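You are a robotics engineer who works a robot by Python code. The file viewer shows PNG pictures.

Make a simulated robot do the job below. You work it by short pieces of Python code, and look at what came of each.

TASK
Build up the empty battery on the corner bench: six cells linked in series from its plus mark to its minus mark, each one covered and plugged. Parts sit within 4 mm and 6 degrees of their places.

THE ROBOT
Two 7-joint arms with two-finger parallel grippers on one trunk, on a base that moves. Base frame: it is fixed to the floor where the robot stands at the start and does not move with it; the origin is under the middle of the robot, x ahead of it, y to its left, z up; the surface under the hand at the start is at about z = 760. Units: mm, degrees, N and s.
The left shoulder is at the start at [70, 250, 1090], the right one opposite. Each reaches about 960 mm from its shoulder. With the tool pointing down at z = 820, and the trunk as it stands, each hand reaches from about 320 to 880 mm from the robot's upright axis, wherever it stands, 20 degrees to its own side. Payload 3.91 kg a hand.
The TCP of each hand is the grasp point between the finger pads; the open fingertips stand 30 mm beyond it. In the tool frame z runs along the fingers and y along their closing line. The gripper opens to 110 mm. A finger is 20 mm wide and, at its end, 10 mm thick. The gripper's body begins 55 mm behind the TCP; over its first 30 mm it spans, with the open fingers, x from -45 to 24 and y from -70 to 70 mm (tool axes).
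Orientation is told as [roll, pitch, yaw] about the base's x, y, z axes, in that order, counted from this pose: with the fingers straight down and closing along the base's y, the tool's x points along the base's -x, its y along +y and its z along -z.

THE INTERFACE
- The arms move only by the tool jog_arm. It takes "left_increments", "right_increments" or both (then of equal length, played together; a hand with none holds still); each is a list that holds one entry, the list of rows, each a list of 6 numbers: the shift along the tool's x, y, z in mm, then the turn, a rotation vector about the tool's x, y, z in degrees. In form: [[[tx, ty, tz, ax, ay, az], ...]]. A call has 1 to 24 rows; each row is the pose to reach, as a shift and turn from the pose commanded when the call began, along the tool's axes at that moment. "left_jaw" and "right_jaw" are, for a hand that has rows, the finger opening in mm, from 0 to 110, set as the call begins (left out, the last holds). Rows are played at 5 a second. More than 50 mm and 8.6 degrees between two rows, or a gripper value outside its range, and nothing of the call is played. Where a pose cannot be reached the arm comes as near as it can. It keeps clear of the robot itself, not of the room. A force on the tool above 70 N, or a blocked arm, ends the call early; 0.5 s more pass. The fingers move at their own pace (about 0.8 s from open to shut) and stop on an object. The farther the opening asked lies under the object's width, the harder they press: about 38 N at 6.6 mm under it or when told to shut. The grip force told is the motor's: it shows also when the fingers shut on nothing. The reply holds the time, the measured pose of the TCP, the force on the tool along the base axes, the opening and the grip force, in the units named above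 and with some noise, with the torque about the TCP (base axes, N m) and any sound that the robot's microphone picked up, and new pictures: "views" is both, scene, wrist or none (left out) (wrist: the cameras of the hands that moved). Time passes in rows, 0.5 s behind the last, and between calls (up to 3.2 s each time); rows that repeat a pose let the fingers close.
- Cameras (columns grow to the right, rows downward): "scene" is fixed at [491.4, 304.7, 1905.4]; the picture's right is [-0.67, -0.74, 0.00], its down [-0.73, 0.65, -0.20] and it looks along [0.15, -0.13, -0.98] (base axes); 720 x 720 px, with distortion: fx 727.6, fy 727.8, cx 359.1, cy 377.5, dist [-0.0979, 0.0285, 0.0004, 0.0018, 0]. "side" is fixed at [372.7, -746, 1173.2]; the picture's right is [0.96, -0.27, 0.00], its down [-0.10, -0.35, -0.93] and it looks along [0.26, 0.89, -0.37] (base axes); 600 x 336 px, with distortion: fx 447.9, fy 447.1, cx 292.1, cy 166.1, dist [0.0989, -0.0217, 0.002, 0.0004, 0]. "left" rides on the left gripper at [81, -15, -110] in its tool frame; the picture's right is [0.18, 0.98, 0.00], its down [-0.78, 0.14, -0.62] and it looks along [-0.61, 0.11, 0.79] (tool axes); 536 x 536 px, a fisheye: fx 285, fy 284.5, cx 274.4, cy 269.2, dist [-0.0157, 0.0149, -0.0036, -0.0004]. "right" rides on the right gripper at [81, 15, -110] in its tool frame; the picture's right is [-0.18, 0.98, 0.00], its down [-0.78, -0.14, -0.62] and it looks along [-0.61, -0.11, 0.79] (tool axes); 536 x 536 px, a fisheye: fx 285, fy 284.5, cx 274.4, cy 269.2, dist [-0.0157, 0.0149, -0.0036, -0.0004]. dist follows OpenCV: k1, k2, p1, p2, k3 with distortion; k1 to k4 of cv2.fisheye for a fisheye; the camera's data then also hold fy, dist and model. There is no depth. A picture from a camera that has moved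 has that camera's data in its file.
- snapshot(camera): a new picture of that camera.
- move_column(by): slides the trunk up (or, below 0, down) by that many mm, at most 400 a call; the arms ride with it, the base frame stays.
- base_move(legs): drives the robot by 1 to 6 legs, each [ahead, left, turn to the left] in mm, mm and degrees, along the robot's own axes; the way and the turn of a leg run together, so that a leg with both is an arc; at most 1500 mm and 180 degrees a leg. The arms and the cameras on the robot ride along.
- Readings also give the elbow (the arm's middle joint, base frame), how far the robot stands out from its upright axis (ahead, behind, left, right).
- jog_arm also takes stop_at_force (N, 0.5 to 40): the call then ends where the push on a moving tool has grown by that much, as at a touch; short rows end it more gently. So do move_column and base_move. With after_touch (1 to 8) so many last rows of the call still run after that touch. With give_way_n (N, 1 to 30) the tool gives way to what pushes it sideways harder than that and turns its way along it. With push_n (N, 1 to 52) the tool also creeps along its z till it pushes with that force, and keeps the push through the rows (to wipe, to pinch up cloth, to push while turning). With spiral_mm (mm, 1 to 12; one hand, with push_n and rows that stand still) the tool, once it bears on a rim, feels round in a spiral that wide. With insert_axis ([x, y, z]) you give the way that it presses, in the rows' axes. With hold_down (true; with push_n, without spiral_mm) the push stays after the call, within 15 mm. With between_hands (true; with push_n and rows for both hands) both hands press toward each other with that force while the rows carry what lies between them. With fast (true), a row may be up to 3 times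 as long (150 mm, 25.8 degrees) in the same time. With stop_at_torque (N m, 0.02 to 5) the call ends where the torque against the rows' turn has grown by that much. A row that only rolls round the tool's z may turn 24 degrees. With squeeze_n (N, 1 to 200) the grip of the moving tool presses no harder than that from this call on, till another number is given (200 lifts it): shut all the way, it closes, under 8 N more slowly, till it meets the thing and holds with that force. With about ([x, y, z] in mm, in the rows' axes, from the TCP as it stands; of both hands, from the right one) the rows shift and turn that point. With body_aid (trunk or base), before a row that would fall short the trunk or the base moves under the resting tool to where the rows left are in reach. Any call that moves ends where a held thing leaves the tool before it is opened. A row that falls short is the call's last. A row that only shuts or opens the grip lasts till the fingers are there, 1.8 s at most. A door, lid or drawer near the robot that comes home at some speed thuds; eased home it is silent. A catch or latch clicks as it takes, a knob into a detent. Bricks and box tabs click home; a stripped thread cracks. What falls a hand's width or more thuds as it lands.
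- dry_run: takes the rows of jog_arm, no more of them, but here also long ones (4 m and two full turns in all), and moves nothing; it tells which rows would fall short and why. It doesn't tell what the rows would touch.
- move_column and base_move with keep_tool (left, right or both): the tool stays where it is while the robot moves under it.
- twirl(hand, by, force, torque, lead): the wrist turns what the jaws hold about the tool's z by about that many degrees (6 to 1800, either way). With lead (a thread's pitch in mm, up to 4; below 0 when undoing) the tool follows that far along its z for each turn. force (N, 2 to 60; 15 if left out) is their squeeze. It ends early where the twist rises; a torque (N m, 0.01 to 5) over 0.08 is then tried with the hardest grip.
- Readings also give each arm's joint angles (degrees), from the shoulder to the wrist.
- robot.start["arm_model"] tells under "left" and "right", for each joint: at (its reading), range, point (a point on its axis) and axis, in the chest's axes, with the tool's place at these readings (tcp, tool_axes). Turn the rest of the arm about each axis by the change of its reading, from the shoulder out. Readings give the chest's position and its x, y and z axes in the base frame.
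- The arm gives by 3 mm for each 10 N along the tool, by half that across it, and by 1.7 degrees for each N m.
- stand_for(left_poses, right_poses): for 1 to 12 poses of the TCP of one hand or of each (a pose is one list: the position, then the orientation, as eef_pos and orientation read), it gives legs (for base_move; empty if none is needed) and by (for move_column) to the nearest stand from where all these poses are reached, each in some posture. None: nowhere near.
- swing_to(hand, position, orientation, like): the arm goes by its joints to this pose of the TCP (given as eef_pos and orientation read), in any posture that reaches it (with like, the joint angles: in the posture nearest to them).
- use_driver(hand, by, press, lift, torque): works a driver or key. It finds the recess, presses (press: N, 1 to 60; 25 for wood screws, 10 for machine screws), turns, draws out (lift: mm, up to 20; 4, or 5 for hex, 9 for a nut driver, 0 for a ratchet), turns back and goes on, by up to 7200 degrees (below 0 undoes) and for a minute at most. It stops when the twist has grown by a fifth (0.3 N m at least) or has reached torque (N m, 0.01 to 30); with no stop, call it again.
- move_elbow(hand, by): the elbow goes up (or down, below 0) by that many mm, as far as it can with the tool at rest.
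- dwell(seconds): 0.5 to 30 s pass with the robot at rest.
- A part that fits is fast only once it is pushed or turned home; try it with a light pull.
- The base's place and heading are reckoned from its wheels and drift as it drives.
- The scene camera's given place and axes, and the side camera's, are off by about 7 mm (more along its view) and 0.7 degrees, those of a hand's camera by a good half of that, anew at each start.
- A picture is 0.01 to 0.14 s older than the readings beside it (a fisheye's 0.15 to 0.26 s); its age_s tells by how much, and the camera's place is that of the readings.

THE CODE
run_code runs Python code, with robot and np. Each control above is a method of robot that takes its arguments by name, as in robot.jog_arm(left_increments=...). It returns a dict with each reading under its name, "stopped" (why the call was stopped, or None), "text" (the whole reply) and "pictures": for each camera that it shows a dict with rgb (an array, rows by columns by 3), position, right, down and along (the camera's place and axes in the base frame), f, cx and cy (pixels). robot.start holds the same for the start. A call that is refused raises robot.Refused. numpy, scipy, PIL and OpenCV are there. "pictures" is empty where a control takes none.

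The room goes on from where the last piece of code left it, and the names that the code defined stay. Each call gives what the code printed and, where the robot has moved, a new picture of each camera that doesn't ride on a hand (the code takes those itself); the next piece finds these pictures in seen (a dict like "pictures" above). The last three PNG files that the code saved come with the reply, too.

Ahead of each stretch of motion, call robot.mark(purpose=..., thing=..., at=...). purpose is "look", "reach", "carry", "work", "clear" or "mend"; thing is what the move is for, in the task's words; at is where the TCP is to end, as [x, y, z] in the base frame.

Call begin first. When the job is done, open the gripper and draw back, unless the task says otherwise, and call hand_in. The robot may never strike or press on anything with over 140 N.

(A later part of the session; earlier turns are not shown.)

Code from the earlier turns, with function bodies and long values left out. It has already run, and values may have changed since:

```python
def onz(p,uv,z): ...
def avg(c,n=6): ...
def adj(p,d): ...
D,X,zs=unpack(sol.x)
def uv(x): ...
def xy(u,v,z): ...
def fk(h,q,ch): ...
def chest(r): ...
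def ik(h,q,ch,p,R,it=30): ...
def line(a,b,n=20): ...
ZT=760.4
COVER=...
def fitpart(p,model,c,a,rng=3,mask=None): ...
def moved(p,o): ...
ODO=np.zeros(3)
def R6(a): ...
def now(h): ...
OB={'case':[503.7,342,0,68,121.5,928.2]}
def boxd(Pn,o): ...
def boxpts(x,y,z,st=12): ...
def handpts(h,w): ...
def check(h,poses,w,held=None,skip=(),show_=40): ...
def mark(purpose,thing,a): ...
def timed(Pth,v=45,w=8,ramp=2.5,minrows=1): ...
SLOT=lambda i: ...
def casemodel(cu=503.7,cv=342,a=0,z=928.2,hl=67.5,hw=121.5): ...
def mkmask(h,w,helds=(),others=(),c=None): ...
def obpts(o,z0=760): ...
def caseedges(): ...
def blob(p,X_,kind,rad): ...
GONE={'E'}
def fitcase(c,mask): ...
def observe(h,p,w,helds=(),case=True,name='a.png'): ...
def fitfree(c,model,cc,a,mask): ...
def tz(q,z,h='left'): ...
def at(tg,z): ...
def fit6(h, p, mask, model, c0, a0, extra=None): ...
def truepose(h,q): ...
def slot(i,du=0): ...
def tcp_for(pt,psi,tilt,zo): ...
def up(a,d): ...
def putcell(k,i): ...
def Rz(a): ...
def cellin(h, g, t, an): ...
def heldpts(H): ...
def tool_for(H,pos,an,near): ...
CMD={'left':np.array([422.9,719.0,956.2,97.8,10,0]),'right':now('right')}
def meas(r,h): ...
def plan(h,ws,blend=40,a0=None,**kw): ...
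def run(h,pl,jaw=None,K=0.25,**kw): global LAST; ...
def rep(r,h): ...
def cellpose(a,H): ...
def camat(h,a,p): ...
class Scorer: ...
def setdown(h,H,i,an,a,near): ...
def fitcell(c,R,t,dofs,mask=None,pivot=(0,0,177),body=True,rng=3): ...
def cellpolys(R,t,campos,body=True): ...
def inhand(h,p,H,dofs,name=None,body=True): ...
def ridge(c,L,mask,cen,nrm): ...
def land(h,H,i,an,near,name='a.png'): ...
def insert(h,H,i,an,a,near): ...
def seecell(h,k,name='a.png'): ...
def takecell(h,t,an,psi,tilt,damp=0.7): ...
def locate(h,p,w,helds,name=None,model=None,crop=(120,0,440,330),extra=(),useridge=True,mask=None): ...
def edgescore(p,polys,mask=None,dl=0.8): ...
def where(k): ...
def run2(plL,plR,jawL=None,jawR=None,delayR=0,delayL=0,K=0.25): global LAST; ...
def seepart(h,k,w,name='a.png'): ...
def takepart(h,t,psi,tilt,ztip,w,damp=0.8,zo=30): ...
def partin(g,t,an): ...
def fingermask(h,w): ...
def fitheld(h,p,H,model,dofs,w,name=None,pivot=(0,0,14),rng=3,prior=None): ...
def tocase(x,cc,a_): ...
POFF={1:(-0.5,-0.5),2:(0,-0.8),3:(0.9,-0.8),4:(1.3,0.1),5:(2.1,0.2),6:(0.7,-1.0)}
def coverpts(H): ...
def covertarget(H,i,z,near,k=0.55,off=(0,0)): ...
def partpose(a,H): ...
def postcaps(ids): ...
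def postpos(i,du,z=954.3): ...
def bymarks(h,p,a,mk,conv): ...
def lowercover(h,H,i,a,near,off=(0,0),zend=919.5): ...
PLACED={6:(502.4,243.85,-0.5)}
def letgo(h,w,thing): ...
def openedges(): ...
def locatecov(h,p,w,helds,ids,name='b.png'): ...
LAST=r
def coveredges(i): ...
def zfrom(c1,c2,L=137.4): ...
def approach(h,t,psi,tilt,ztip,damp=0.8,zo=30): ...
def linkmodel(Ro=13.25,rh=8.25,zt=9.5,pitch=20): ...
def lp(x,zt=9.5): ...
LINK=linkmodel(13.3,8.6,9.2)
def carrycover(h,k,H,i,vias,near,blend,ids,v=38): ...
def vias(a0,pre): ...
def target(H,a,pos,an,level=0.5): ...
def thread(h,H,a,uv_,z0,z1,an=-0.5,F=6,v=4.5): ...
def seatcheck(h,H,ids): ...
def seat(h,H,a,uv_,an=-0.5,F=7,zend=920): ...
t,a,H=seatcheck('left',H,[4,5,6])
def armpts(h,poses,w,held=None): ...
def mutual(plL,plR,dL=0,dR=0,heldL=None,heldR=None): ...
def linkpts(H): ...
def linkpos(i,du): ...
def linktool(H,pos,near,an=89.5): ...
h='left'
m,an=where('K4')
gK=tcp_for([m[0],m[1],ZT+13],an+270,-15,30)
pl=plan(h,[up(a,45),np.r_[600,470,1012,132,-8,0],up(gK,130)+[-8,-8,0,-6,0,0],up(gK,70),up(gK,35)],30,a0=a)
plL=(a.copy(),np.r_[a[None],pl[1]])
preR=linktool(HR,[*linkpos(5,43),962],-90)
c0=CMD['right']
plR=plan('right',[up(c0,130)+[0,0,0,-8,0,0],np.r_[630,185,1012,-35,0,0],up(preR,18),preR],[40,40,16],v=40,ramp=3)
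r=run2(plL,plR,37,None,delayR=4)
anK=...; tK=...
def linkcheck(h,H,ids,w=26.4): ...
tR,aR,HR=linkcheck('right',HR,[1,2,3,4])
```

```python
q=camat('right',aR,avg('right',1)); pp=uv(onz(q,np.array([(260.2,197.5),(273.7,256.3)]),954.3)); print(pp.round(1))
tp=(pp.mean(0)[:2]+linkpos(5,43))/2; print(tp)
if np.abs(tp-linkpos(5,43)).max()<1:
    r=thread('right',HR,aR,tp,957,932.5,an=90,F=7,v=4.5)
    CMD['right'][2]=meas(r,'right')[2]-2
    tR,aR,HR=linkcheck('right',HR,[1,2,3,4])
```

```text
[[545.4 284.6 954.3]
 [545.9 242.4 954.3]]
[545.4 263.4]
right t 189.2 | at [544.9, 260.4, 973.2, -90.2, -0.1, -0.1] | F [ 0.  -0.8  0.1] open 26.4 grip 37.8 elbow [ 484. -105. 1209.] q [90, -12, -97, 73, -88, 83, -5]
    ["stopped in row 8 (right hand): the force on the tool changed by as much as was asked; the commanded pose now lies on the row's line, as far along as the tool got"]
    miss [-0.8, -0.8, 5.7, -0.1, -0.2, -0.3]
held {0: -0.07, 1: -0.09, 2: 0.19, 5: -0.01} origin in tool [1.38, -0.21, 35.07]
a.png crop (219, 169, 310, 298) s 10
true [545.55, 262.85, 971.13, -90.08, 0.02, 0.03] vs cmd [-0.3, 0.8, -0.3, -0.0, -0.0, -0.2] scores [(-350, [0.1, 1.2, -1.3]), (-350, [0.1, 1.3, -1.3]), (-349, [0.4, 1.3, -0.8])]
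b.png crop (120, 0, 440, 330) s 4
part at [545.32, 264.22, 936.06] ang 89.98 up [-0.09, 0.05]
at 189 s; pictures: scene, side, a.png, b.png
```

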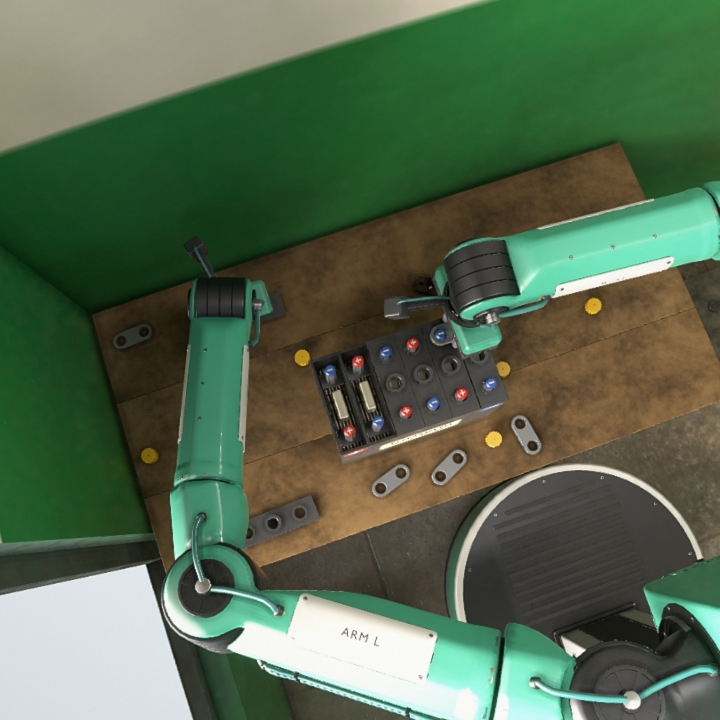

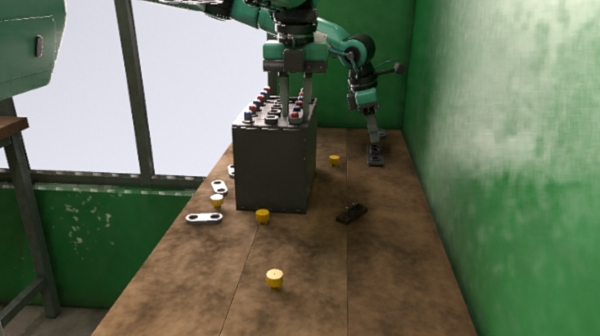

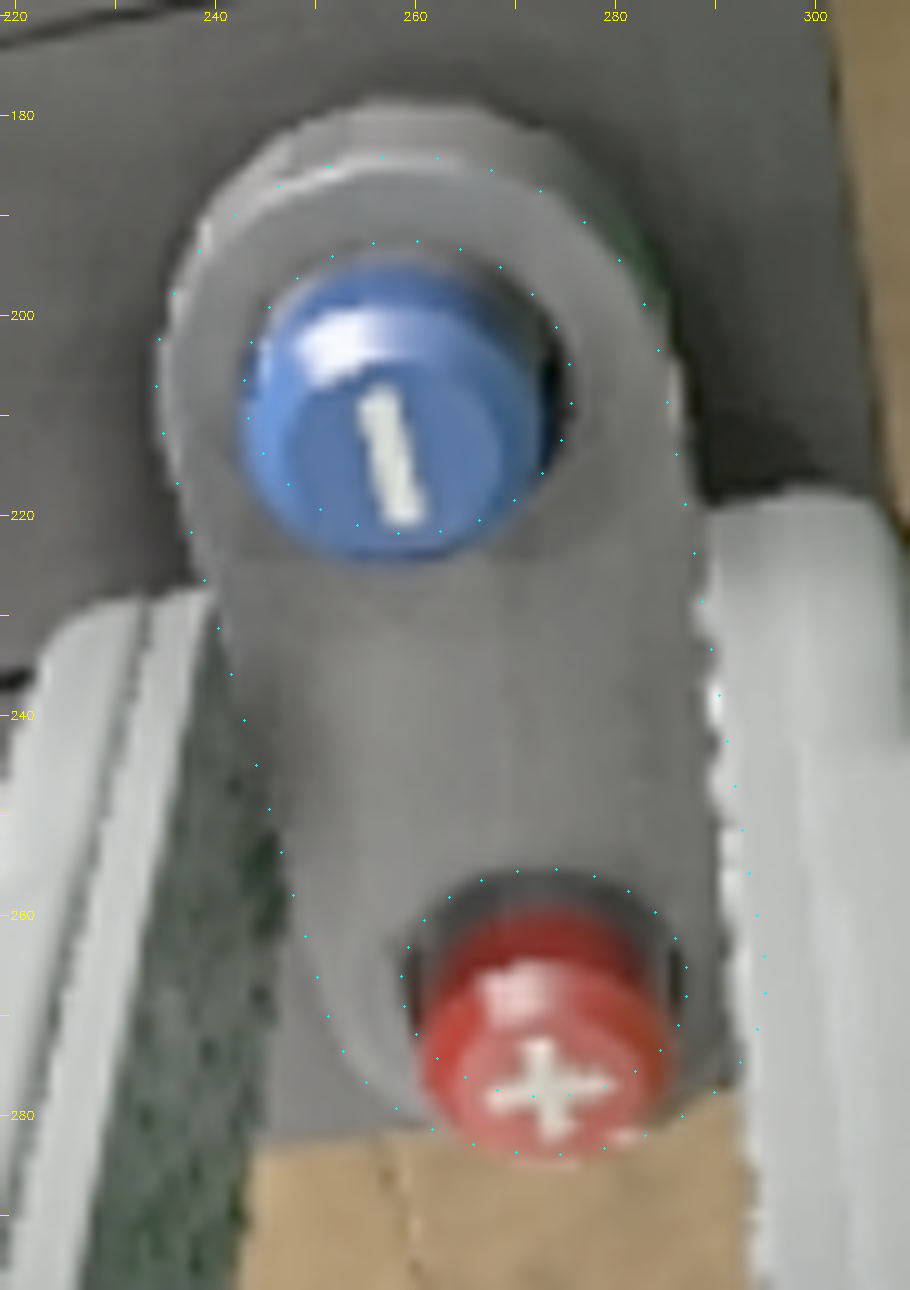

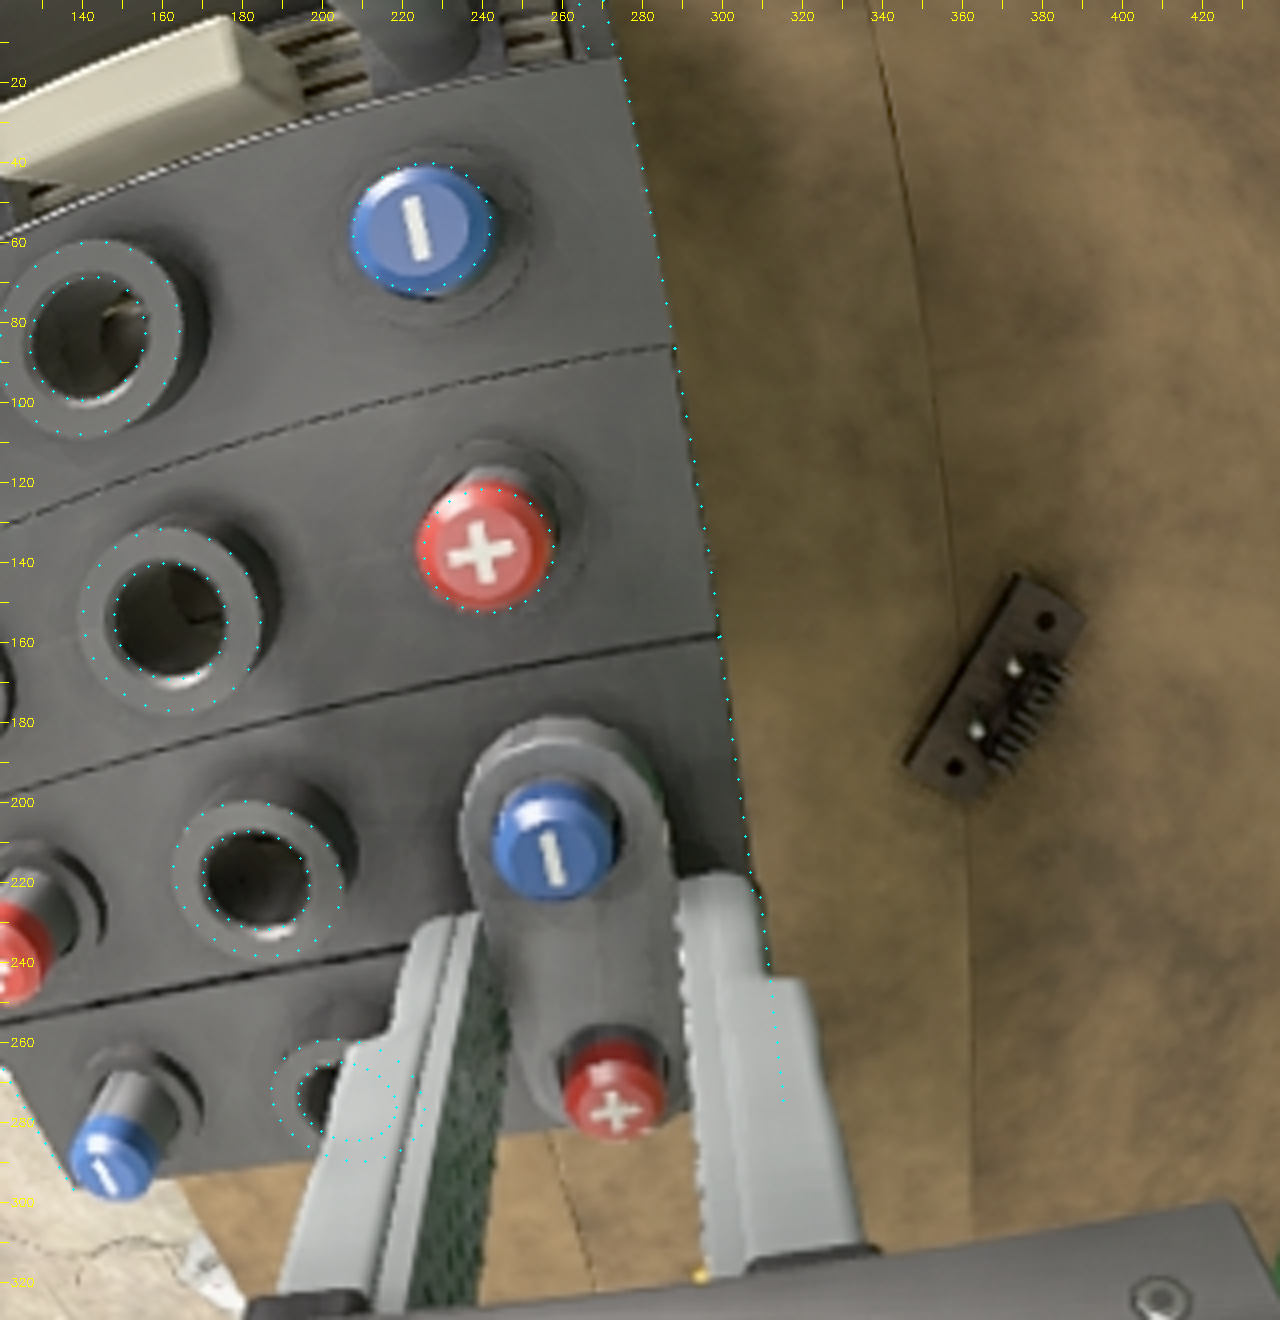

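```python
LINKS={(5,43):(545.4,263.8,90)}; POFF[5]=(0.5,0.6); POFF[6]=(1.2,-1.0)
OB['lk56']=[545.4,263.8,0,13.3,33.3,945.5]
# fresh positions of the remaining links from the scene camera
cs=moved(adj(avg('scene',12),D['scene']),ODO)
LP={}
for k in('L1','L2','L3','L5'):
    m,an=where(k); m2,a2=fitpart(cs,LINK,xy(*m,ZT),an-23.3,3,None); LP[k]=(uv(m2)[:2],a2+23.3); print(k,m,round(an,1),'->',uv(m2).round(1),round(a2+23.3,1))
m,an=where('L2'); gL2=tcp_for([m[0],m[1],ZT+5.2],an%180-90,10,30); print(gL2)
h='right'; CMD[h]=aR.copy()
pl=plan(h,[up(aR,42),np.r_[440,290,1012,-5,6,0],up(gL2,150)+[0,0,0,-3,0,0],up(gL2,35)],[25,50,50],a0=aR)
plR=(aR.copy(),np.r_[aR[None],pl[1]]); check(h,plR[1][:4],33,skip=('Ap','Cp')); check(h,plR[1][3:],77)
gK,plL=approach('left',tK,anK+270,-15,14.3); gK[0]+=0; print(gK,plL[1][-1]); check('left',plL[1],37)
mutual(plL,plR)
print(plR[1].round(0))
```

```text
L1 [384.8 174.1] 189.2 -> [384.2 174.9 760.4] 189.4
L2 [376.2 308.4] -63.5 -> [375.6 308.8 760.4] -64.1
L3 [386.2 402.2] -71.9 -> [385.6 402.5 760.4] -71.8
L5 [740.9 726.7] -84.7 -> [740.5 725.9 760.4] -86.3
[371.6 306.1 795.1  26.5  10.    0. ]
right 4 rows; ik err 0.0 q end [ 93. -13. -95.  73. -86.  86. -14.] j6 max 86 j7 -14..-7 elbow [ 483.  -98. 1228.]
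  near: {'fing/lk56': 3, 'fing/case': 13}
right 19 rows; ik err 0.0 q end [  82.  -22. -114.   88. -108.   69.  -90.] j6 max 87 j7 -90..-14 elbow [ 455.  -35. 1150.]
  near: {'fing/Bp': 15, 'fing/Ap': 16, 'fing/case': 18, 'body/case': 20, 'fing/Ep': 22, 'fing/Cp': 26, 'body/Cp': 35, 'fing/lk56': 37, 'fing/table': 38}
[706.1 545.3 803.7 179.3 -15.    0. ] [708.8 543.7 803.1 179.  -15.    0. ]
left 6 rows; ik err 0.0 q end [  68.   56.  -90.   71. -100.   54.   17.] j6 max 58 j7 17..18 elbow [ 323.  619. 1122.]
  near: {'fing/table': 11, 'cam/back': 16}
between arms [134, 135, 138, 148, 152, 151, 151, 151, 152, 156, 162, 171, 176, 182, 185, 185, 185, 186, 191, 198, 204, 209, 210]
[[ 546.  263.  971.  -90.    0.    0.]
 [ 546.  263.  980.  -90.    0.    0.]
 [ 543.  264. 1002.  -88.    0.    0.]
 [ 534.  266. 1011.  -80.    1.    0.]
 [ 524.  268. 1013.  -73.    1.    0.]
 [ 515.  271. 1013.  -65.    2.    0.]
 [ 505.  273. 1013.  -57.    2.    0.]
 [ 496.  276. 1013.  -50.    3.    0.]
 [ 486.  278. 1012.  -42.    3.    0.]
 [ 476.  281. 1012.  -34.    4.    0.]
 [ 466.  283. 1010.  -27.    5.    0.]
 [ 455.  286. 1008.  -19.    5.    0.]
 [ 444.  289. 1004.  -11.    6.    0.]
 [ 432.  292.  998.   -4.    7.    0.]
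 [ 418.  295.  989.    4.    7.    0.]
 [ 401.  299.  973.   11.    8.    0.]
 [ 383.  303.  947.   19.    9.    0.]
 [ 372.  306.  906.   24.   10.    0.]
 [ 372.  306.  865.   26.   10.    0.]
 [ 372.  306.  839.   26.   10.    0.]
 [ 372.  306.  831.   26.   10.    0.]
 [ 372.  306.  830.   26.   10.    0.]]
at 189 s; pictures: none, as the robot has not moved
```

```python
h='right'; mark('clear','link',up(aR,42))
pl=plan(h,[up(aR,42)],a0=aR,ramp=1.5); plR=(aR.copy(),np.r_[aR[None],pl[1]])
r=run2(plL,plR,37,34)
plR=plan(h,[np.r_[440,290,1012,-5,6,0],up(gL2,150)+[0,0,0,-3,0,0],up(gL2,35)],[50,50]); b=check(h,plR[1],77)
if not r['stopped'] and min(b.values())>8:
    mark('reach','link',gL2); r=run2((CMD['left'].copy(),CMD['left'][None].copy()),plR,0,77)
    H=partin(gK,tK,anK); p=avg('left',10); H=fitheld('left',p,H,COVER,[0,1,2,3,5],25,'a.png',rng=1.5)
    tL,anL=seepart('right','L2',77,'b.png')
```

```text
left t 190.7 | at [707.3, 545.0, 803.6, 179.8, -14.8, -0.3] | F [-0.8 -0.2  0. ] open 37.2 grip 0.0 elbow [ 320.  620. 1125.] q [68, 57, -90, 72, -101, 55, 18]
    miss [-1.5, 1.0, -0.2, 0.8, 0.1, -0.3]
right t 190.7 | at [545.5, 260.4, 1017.1, -90.2, -0.0, -0.0] | F [0.5 0.4 0.3] open 34.4 grip 0.0 elbow [ 482. -107. 1231.] q [93, -11, -94, 74, -86, 86, -5]
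    miss [-0.6, -2.5, 3.6, -0.1, -0.1, -0.1]
right 20 rows; ik err 0.0 q end [  82.  -22. -114.   88. -108.   69.  -90.] j6 max 87 j7 -90..-8 elbow [ 455.  -35. 1150.]
  near: {'fing/Bp': 15, 'fing/Ap': 16, 'fing/case': 17, 'body/case': 20, 'fing/Ep': 22, 'fing/Cp': 26, 'body/Cp': 35, 'fing/lk56': 37, 'fing/table': 38}
left t 195.0 | at [706.6, 545.0, 802.7, 179.3, -14.8, -0.4] | F [ 0.3 -0.9  0. ] open 24.5 grip 38.0 elbow [ 320.  620. 1125.] q [68, 57, -90, 72, -100, 55, 17]
    miss [-1.6, 0.8, -0.4, 0.1, 0.2, -0.3]
right t 195.0 | at [369.8, 305.4, 833.4, 26.2, 10.0, -0.2] | F [-0.1  0.8 -0.7] open 77.2 grip 0.1 elbow [ 452.  -52. 1117.] q [76, -20, -109, 89, -114, 75, -92]
    miss [-1.7, -1.1, 3.7, -0.3, -0.1, -0.1]
held {0: -0.19, 1: 0.15, 2: 1.78, 3: 0.32, 5: 0.11} origin in tool [-3.02, -0.19, 42.15]
a.png crop (144, 165, 403, 289) s 5
L2 at [375.29, 309.38, 760.4] ang -64.06 free [375.73, 309.57, 759.65] map [376.2 308.4] now-cmd [-1.4, -0.4, 2.4, -0.2, -0.0, -0.1]
b.png crop (205, 168, 333, 240) s 10
at 195 s; pictures: scene, side, a.png, b.png
```

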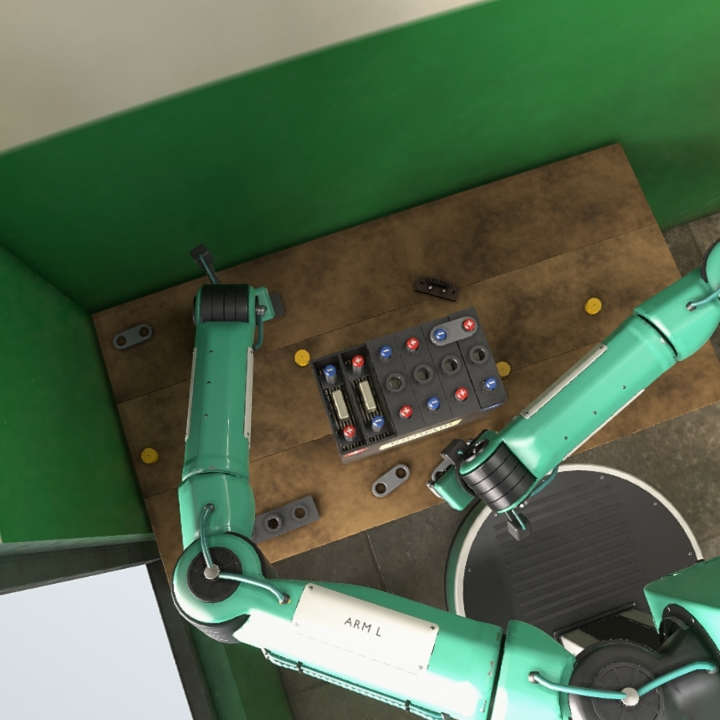

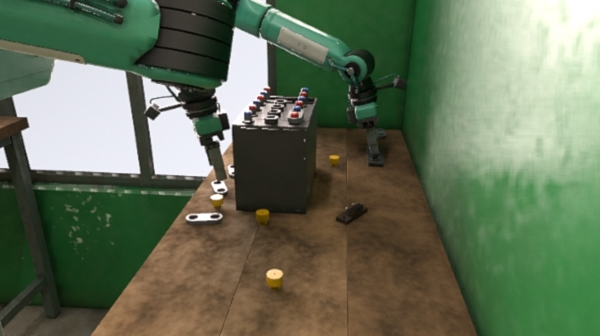

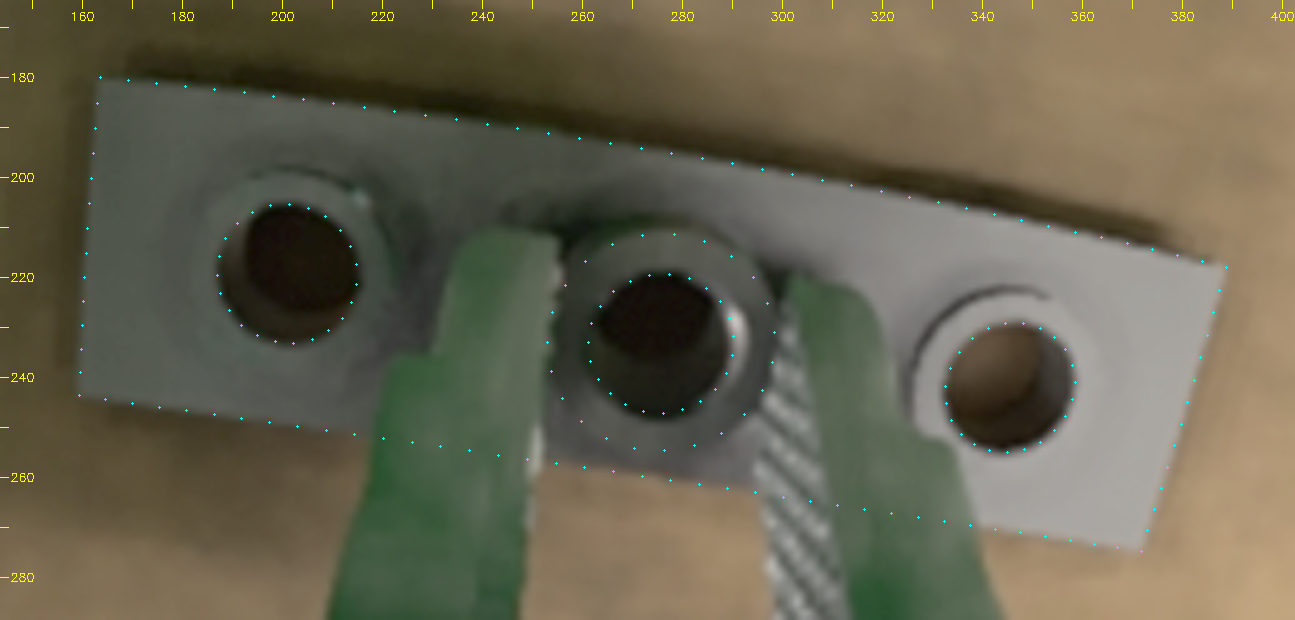

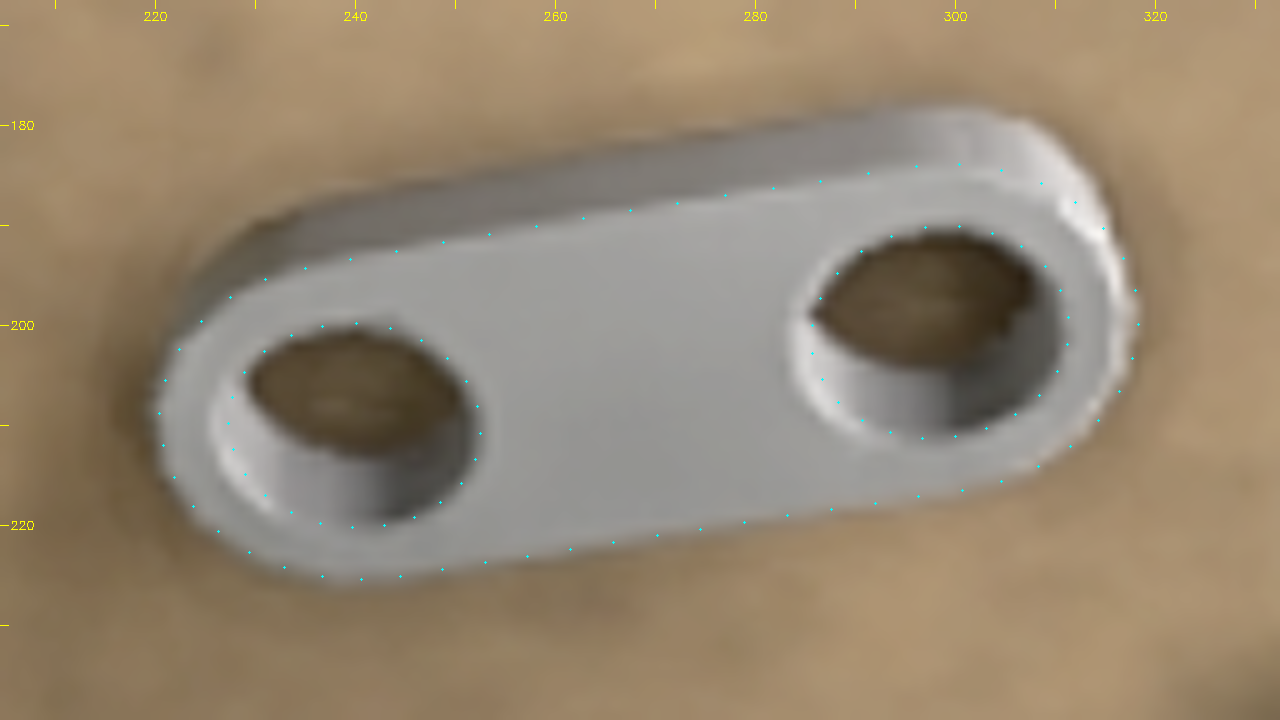

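```python
gL2,plR=approach('right',tL,anL%180-90,10,5.0); print(gL2,plR[1][-1]); check('right',plR[1],77)
h='left'; c0=CMD[h]; pre=target(H,np.r_[502,404,1000,90,-15,0],[502.6,403.5,963],-0.5,level=1); print(pre)
plL=plan(h,[up(c0,150)+[-15,-5,0,-10,0,0],np.r_[610,480,pre[2]+24,130,-15,0],up(pre,20),pre],[40,40,18],v=38,ramp=3)
b=check(h,plL[1],25,np.concatenate(coverpts(H))); d=mutual(plL,plR,0,0,np.concatenate(coverpts(H)))
if d>40 and min(v for k,v in b.items() if k[1]!='table')>6:
    GONE.add('K4'); mark('carry','cover',up(pre,-39)); r=run2(plL,plR,None,77)
    if not r['stopped']: t,a,H=seatcheck(h,H,[3,4,5])
```

```text
[370.6 307.1 794.9  25.9  10.    0. ] [371.8 307.2 793.8  26.2  10.    0. ]
right 6 rows; ik err 0.0 q end [  73.  -21. -112.   84. -116.   72.  -93.] j6 max 75 j7 -93..-93 elbow [ 445.  -45. 1095.]
  near: {'fing/table': 2, 'body/case': 19, 'fing/case': 29, 'body/Cp': 35}
[ 502.5  411.3 1004.5   89.4  -14.7   -0. ]
left 18 rows; ik err 0.0 q end [ 81.  77. -84. 117. -81.  80. -51.] j6 max 82 j7 -51..17 elbow [ 208.  684. 1196.]
  near: {'held/table': 7, 'held/Fp': 8, 'held/Ep': 14, 'held/Dp': 15, 'cam/back': 17, 'fing/table': 17, 'fing/Fp': 19, 'elbow/left': 27, 'fing/Dp': 29, 'fing/Ep': 32, 'held/case': 35}
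between arms [211, 213, 218, 227, 241, 255, 263, 260, 237, 214, 192, 169, 141, 115, 90, 72, 66, 66, 67]
left t 198.8 | at [500.2, 413.0, 1005.1, 89.6, -14.6, 0.1] | F [-0.5  0.7 -0.4] open 24.5 grip 38.3 elbow [ 202.  680. 1197.] q [80, 78, -81, 118, -82, 80, -51]
    miss [-1.9, 1.0, 0.5, 0.2, -0.0, 0.1]
right t 198.8 | at [371.1, 305.5, 796.0, 26.2, 9.9, -0.2] | F [0.4 0.2 0.2] open 77.2 grip 0.1 elbow [ 443.  -55. 1079.] q [70, -19, -110, 86, -118, 75, -94]
    miss [-0.4, -1.5, 2.0, -0.0, -0.1, -0.1]
held {0: 0.12, 1: 0.02, 2: -0.11, 3: -0.22, 5: 0.03} origin in tool [-3.07, -0.07, 42.25]
a.png crop (144, 165, 403, 289) s 5
true [501.68, 412.35, 1004.11, 89.64, -14.51, 0.09] vs cmd [-0.3, 0.8, -0.6, 0.2, 0.2, 0.1] scores [(-395, [0.4, 0.4, -0.8]), (-395, [0.4, 0.4, -0.8]), (-395, [0.4, 0.4, -0.8])]
b.png crop (120, 0, 440, 330) s 4
part at [501.78, 404.74, 962.44] ang 179.80 up [-0.09, -0.4]
at 199 s; pictures: scene, side, a.png, b.png
```

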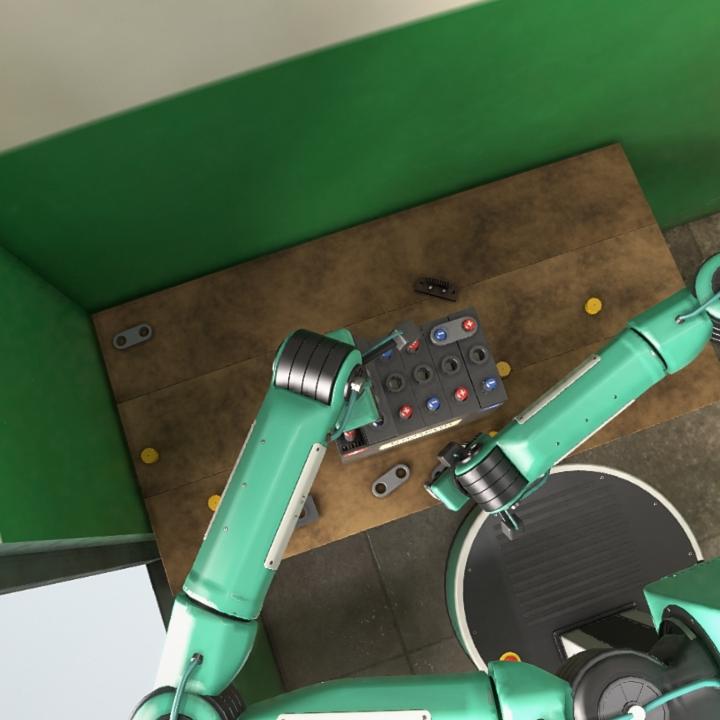

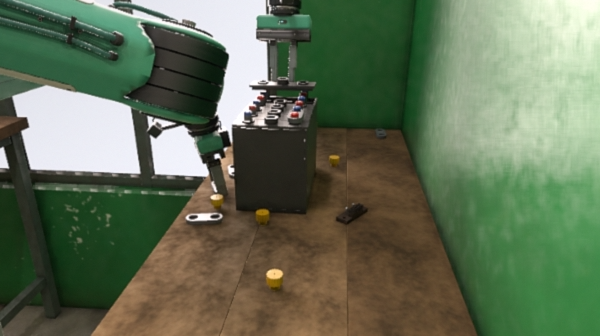

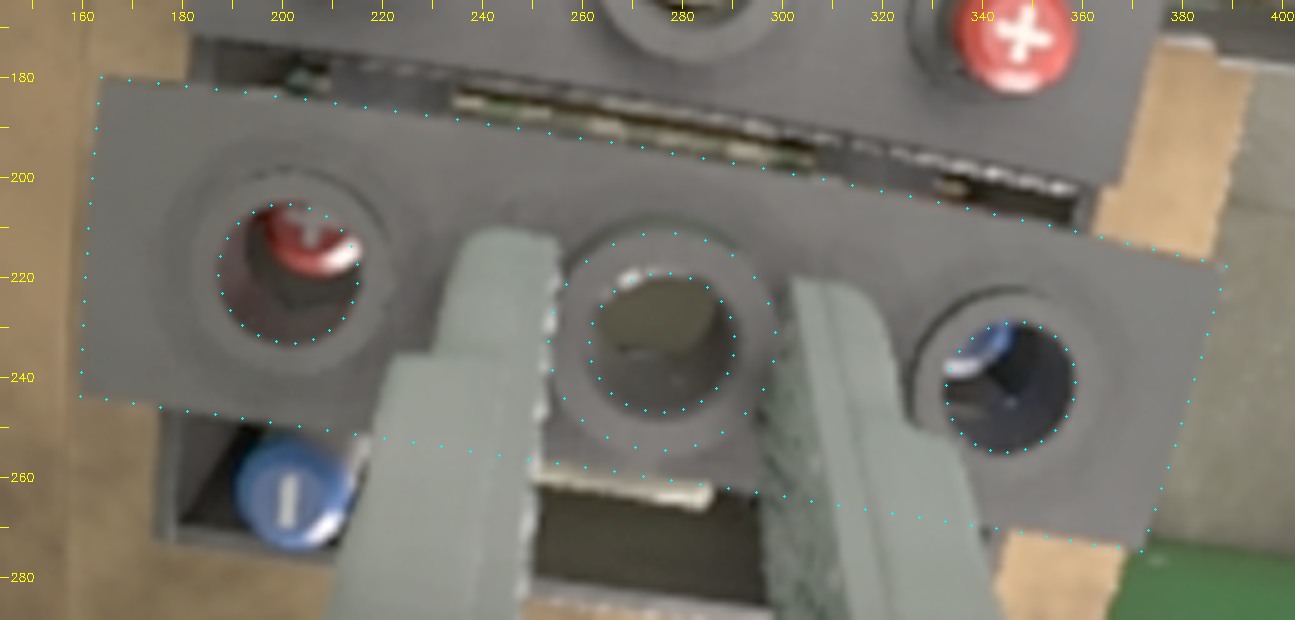

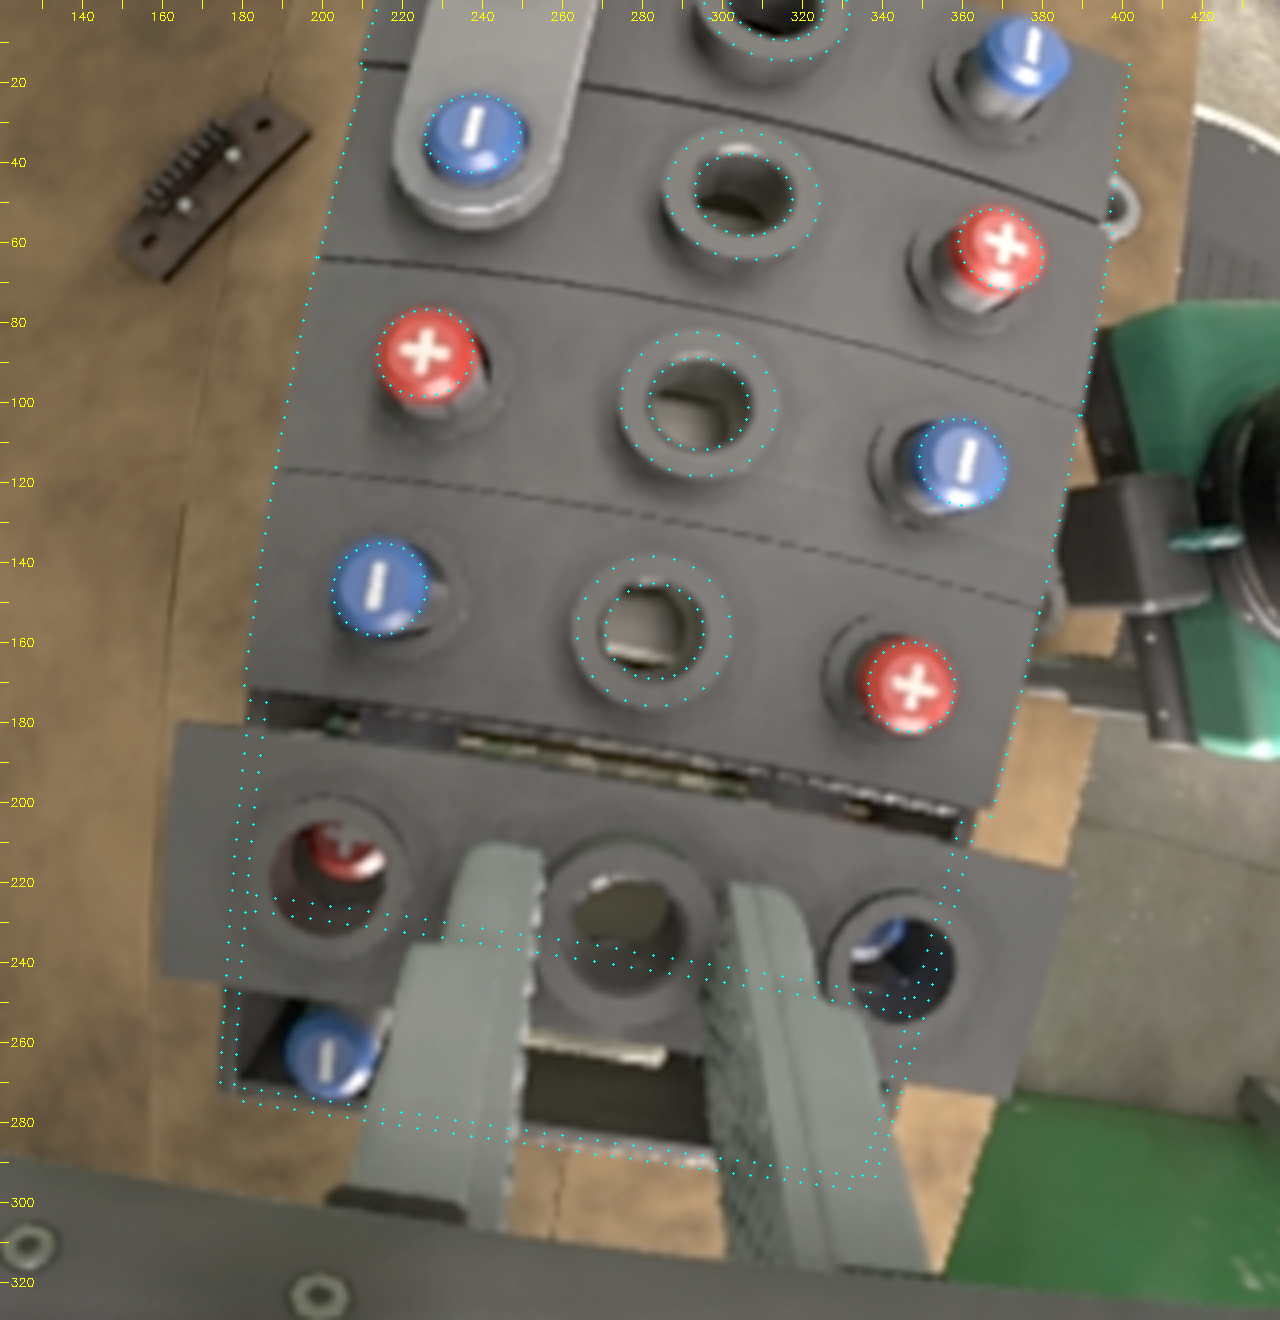

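```python
r=thread('left',H,a,(502.0,403.1),957.5,932)
t,a,H=seatcheck('left',H,[3,4,5])
HR=partin(now('right'),tL,anL); p=avg('right',10); HR=fitheld('right',p,HR,LINK,[0,1,2,5],77,'c.png',pivot=(0,0,5),rng=1.5)
```

```text
left t 200.8 | at [500.5, 411.4, 975.8, 89.3, -14.7, 0.1] | F [ 0.6  0.3 -0.3] open 24.5 grip 37.7 elbow [ 206.  681. 1186.] q [77, 77, -83, 118, -84, 77, -52]
    miss [-1.4, -0.6, 2.0, -0.1, 0.0, 0.1]
held {0: -0.24, 1: -0.19, 2: 0.13, 3: 0.96, 5: -0.01} origin in tool [-3.0, -0.32, 42.13]
a.png crop (144, 165, 403, 289) s 5
true [502.11, 410.56, 974.07, 89.19, -14.62, 0.08] vs cmd [0.1, -0.3, 0.4, -0.2, 0.1, 0.0] scores [(-363, [0.8, 0.0, -0.6]), (-363, [0.9, 0.0, -0.6]), (-363, [0.9, 0.0, -0.5])]
b.png crop (120, 0, 440, 330) s 4
part at [502.39, 402.82, 932.55] ang 179.34 up [-0.07, 0.68]
held {0: 1.74, 1: -0.92, 2: 0.29, 5: 0.6} origin in tool [1.6, -0.08, 35.56]
c.png crop (195, 201, 340, 277) s 8
at 201 s; pictures: scene, side, a.png, b.png, c.png
```

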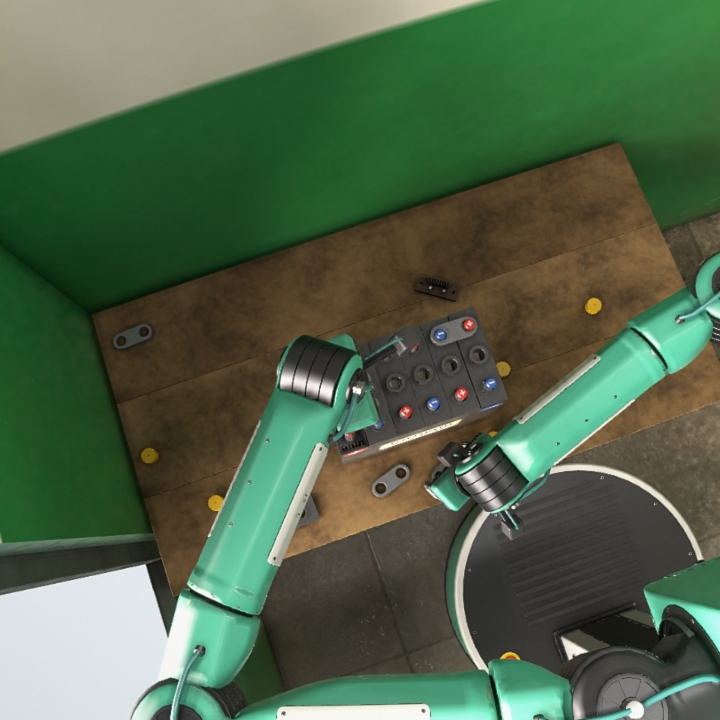

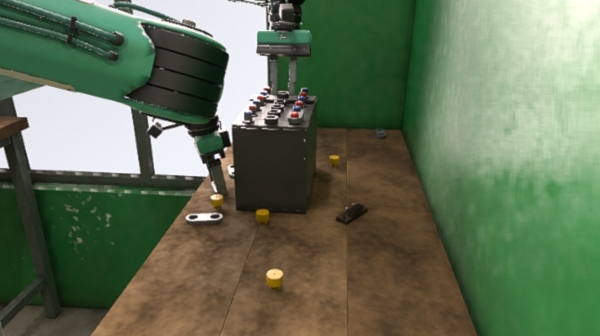

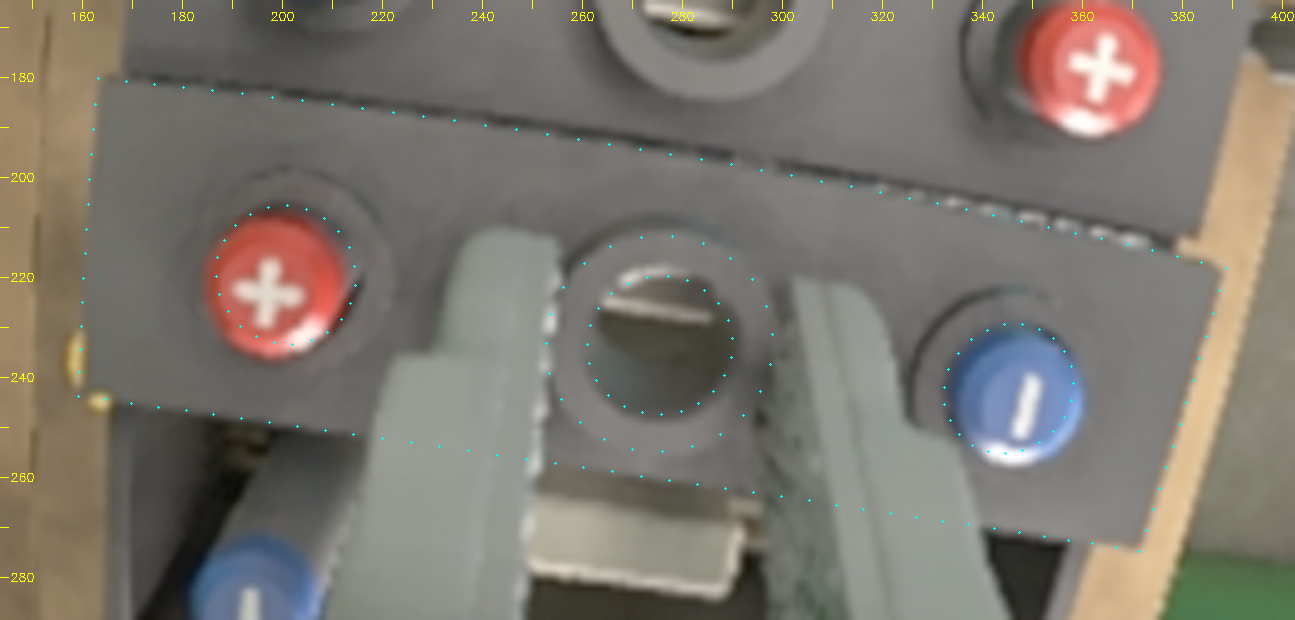

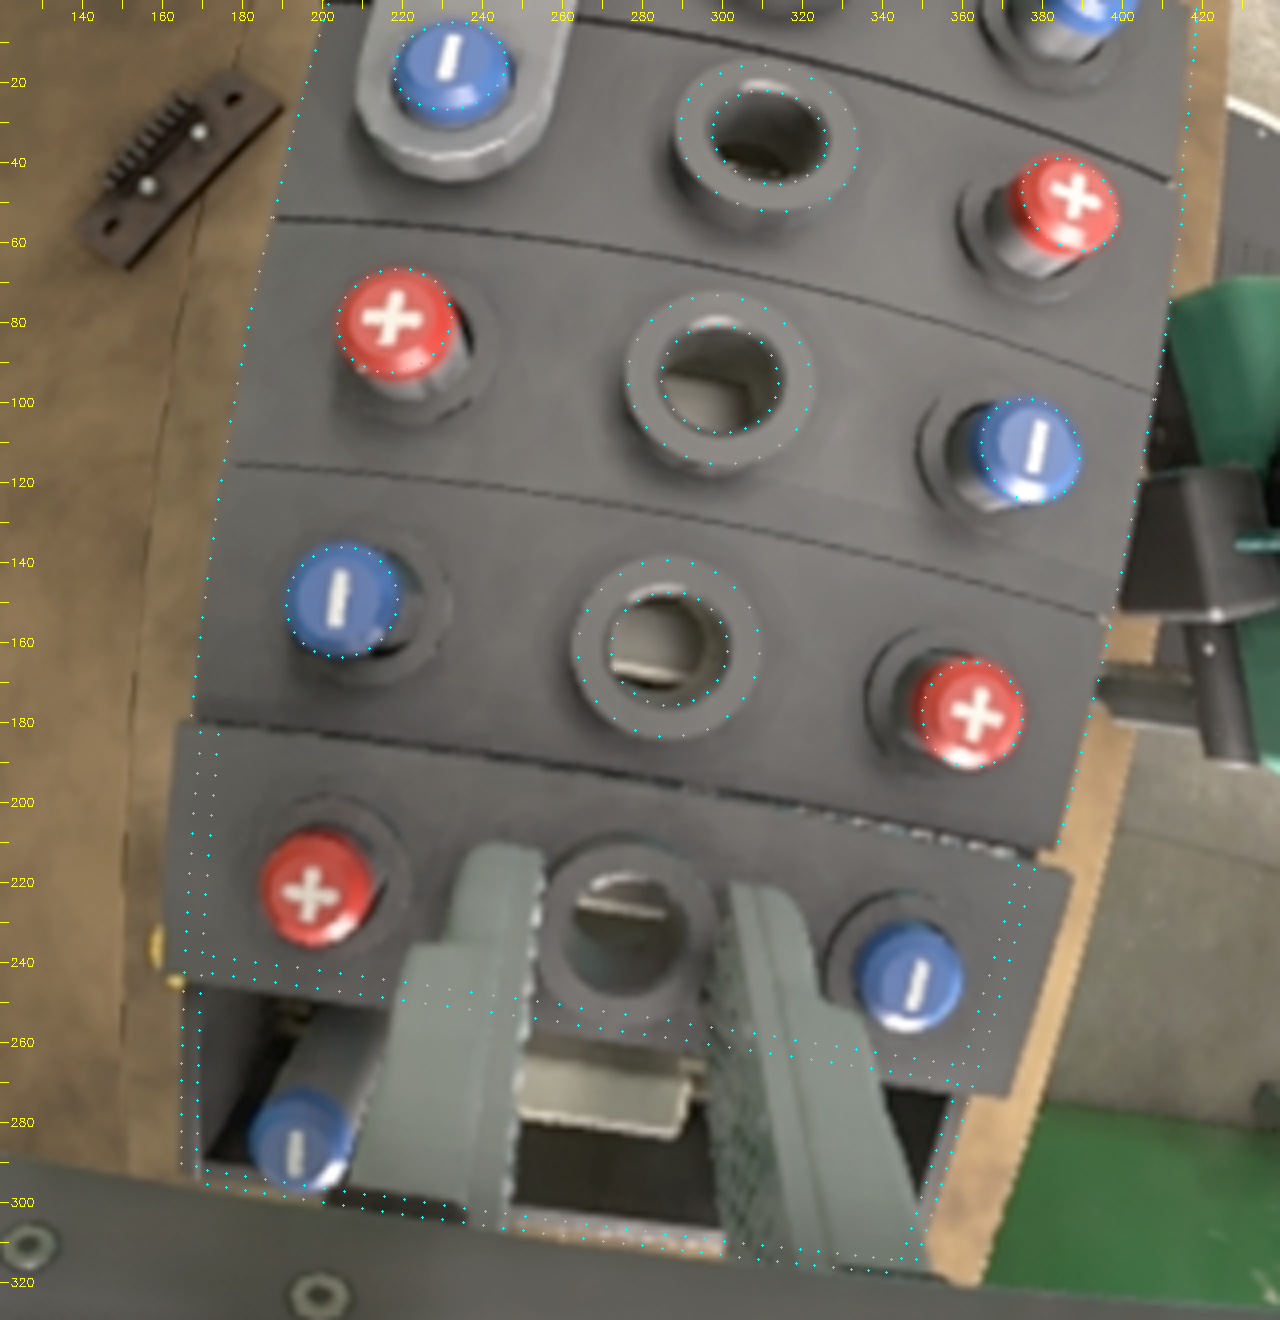

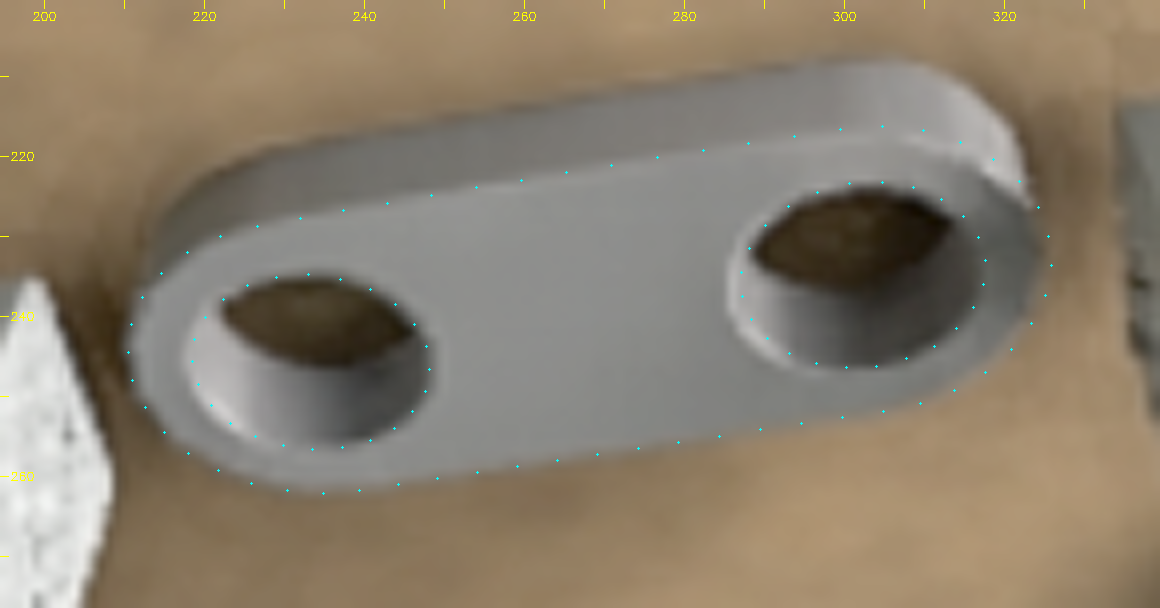

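```python
r=seat('left',H,a,(502.5,403.55))
t,a,H=seatcheck('left',H,[3,4,5])
mark('reach','link',gL2); h='right'; c0=CMD[h].copy()
r=run(h,(c0,np.array([up(c0,-1.2)]*3)),0,K=0)
p=avg('right',10); HR=fitheld('right',p,HR,LINK,[0,1,2,3,5],66.5,'c.png',pivot=(0,0,5),rng=1.5,prior=[0,0,0,.5,0,0])
```

```text
left t 202.2 | at [501.0, 409.7, 972.4, 89.2, -14.8, 0.1] | F [ 0.3 -1.2 -0.7] open 24.5 grip 38.1 elbow [ 207.  682. 1192.] q [78, 77, -85, 118, -84, 76, -52]
    ["stopped in row 5 (left hand): the force on the tool changed by as much as was asked; the commanded pose now lies on the row's line, as far along as the tool got"]
    miss [-0.7, -1.5, 10.2, -0.2, -0.5, 0.1]
held {0: 0.36, 1: 0.02, 2: -0.06, 3: -2.85, 5: 0.0} origin in tool [-3.67, 0.05, 42.01]
a.png crop (144, 165, 403, 290) s 5
true [502.64, 410.49, 970.33, 89.32, -14.54, 0.17] vs cmd [0.4, -0.6, 0.6, -0.1, -0.3, 0.1] scores [(-352, [0.8, 0.2, -0.4]), (-352, [0.8, 0.2, -0.4]), (-352, [0.8, 0.2, -0.4])]
b.png crop (120, 0, 440, 330) s 4
part at [502.63, 403.49, 928.75] ang 179.49 up [-0.18, -2.25]
right t 203.2 | at [371.3, 305.6, 795.8, 26.1, 9.8, -0.2] | F [ 0.5 -1.   2.2] open 66.0 grip 37.1 elbow [ 442.  -53. 1077.] q [70, -20, -110, 85, -118, 75, -94]
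    ['right_mean force: [0.43, -0.91, 2.51]']
    miss [-0.1, -1.0, 2.5, -0.0, -0.2, -0.1]
held {0: 0.01, 1: 0.09, 2: -0.03, 3: -0.08, 5: -0.36} origin in tool [1.52, -0.08, 35.61]
c.png crop (195, 201, 340, 277) s 8
at 203 s; pictures: scene, side, a.png, b.png, c.png
```

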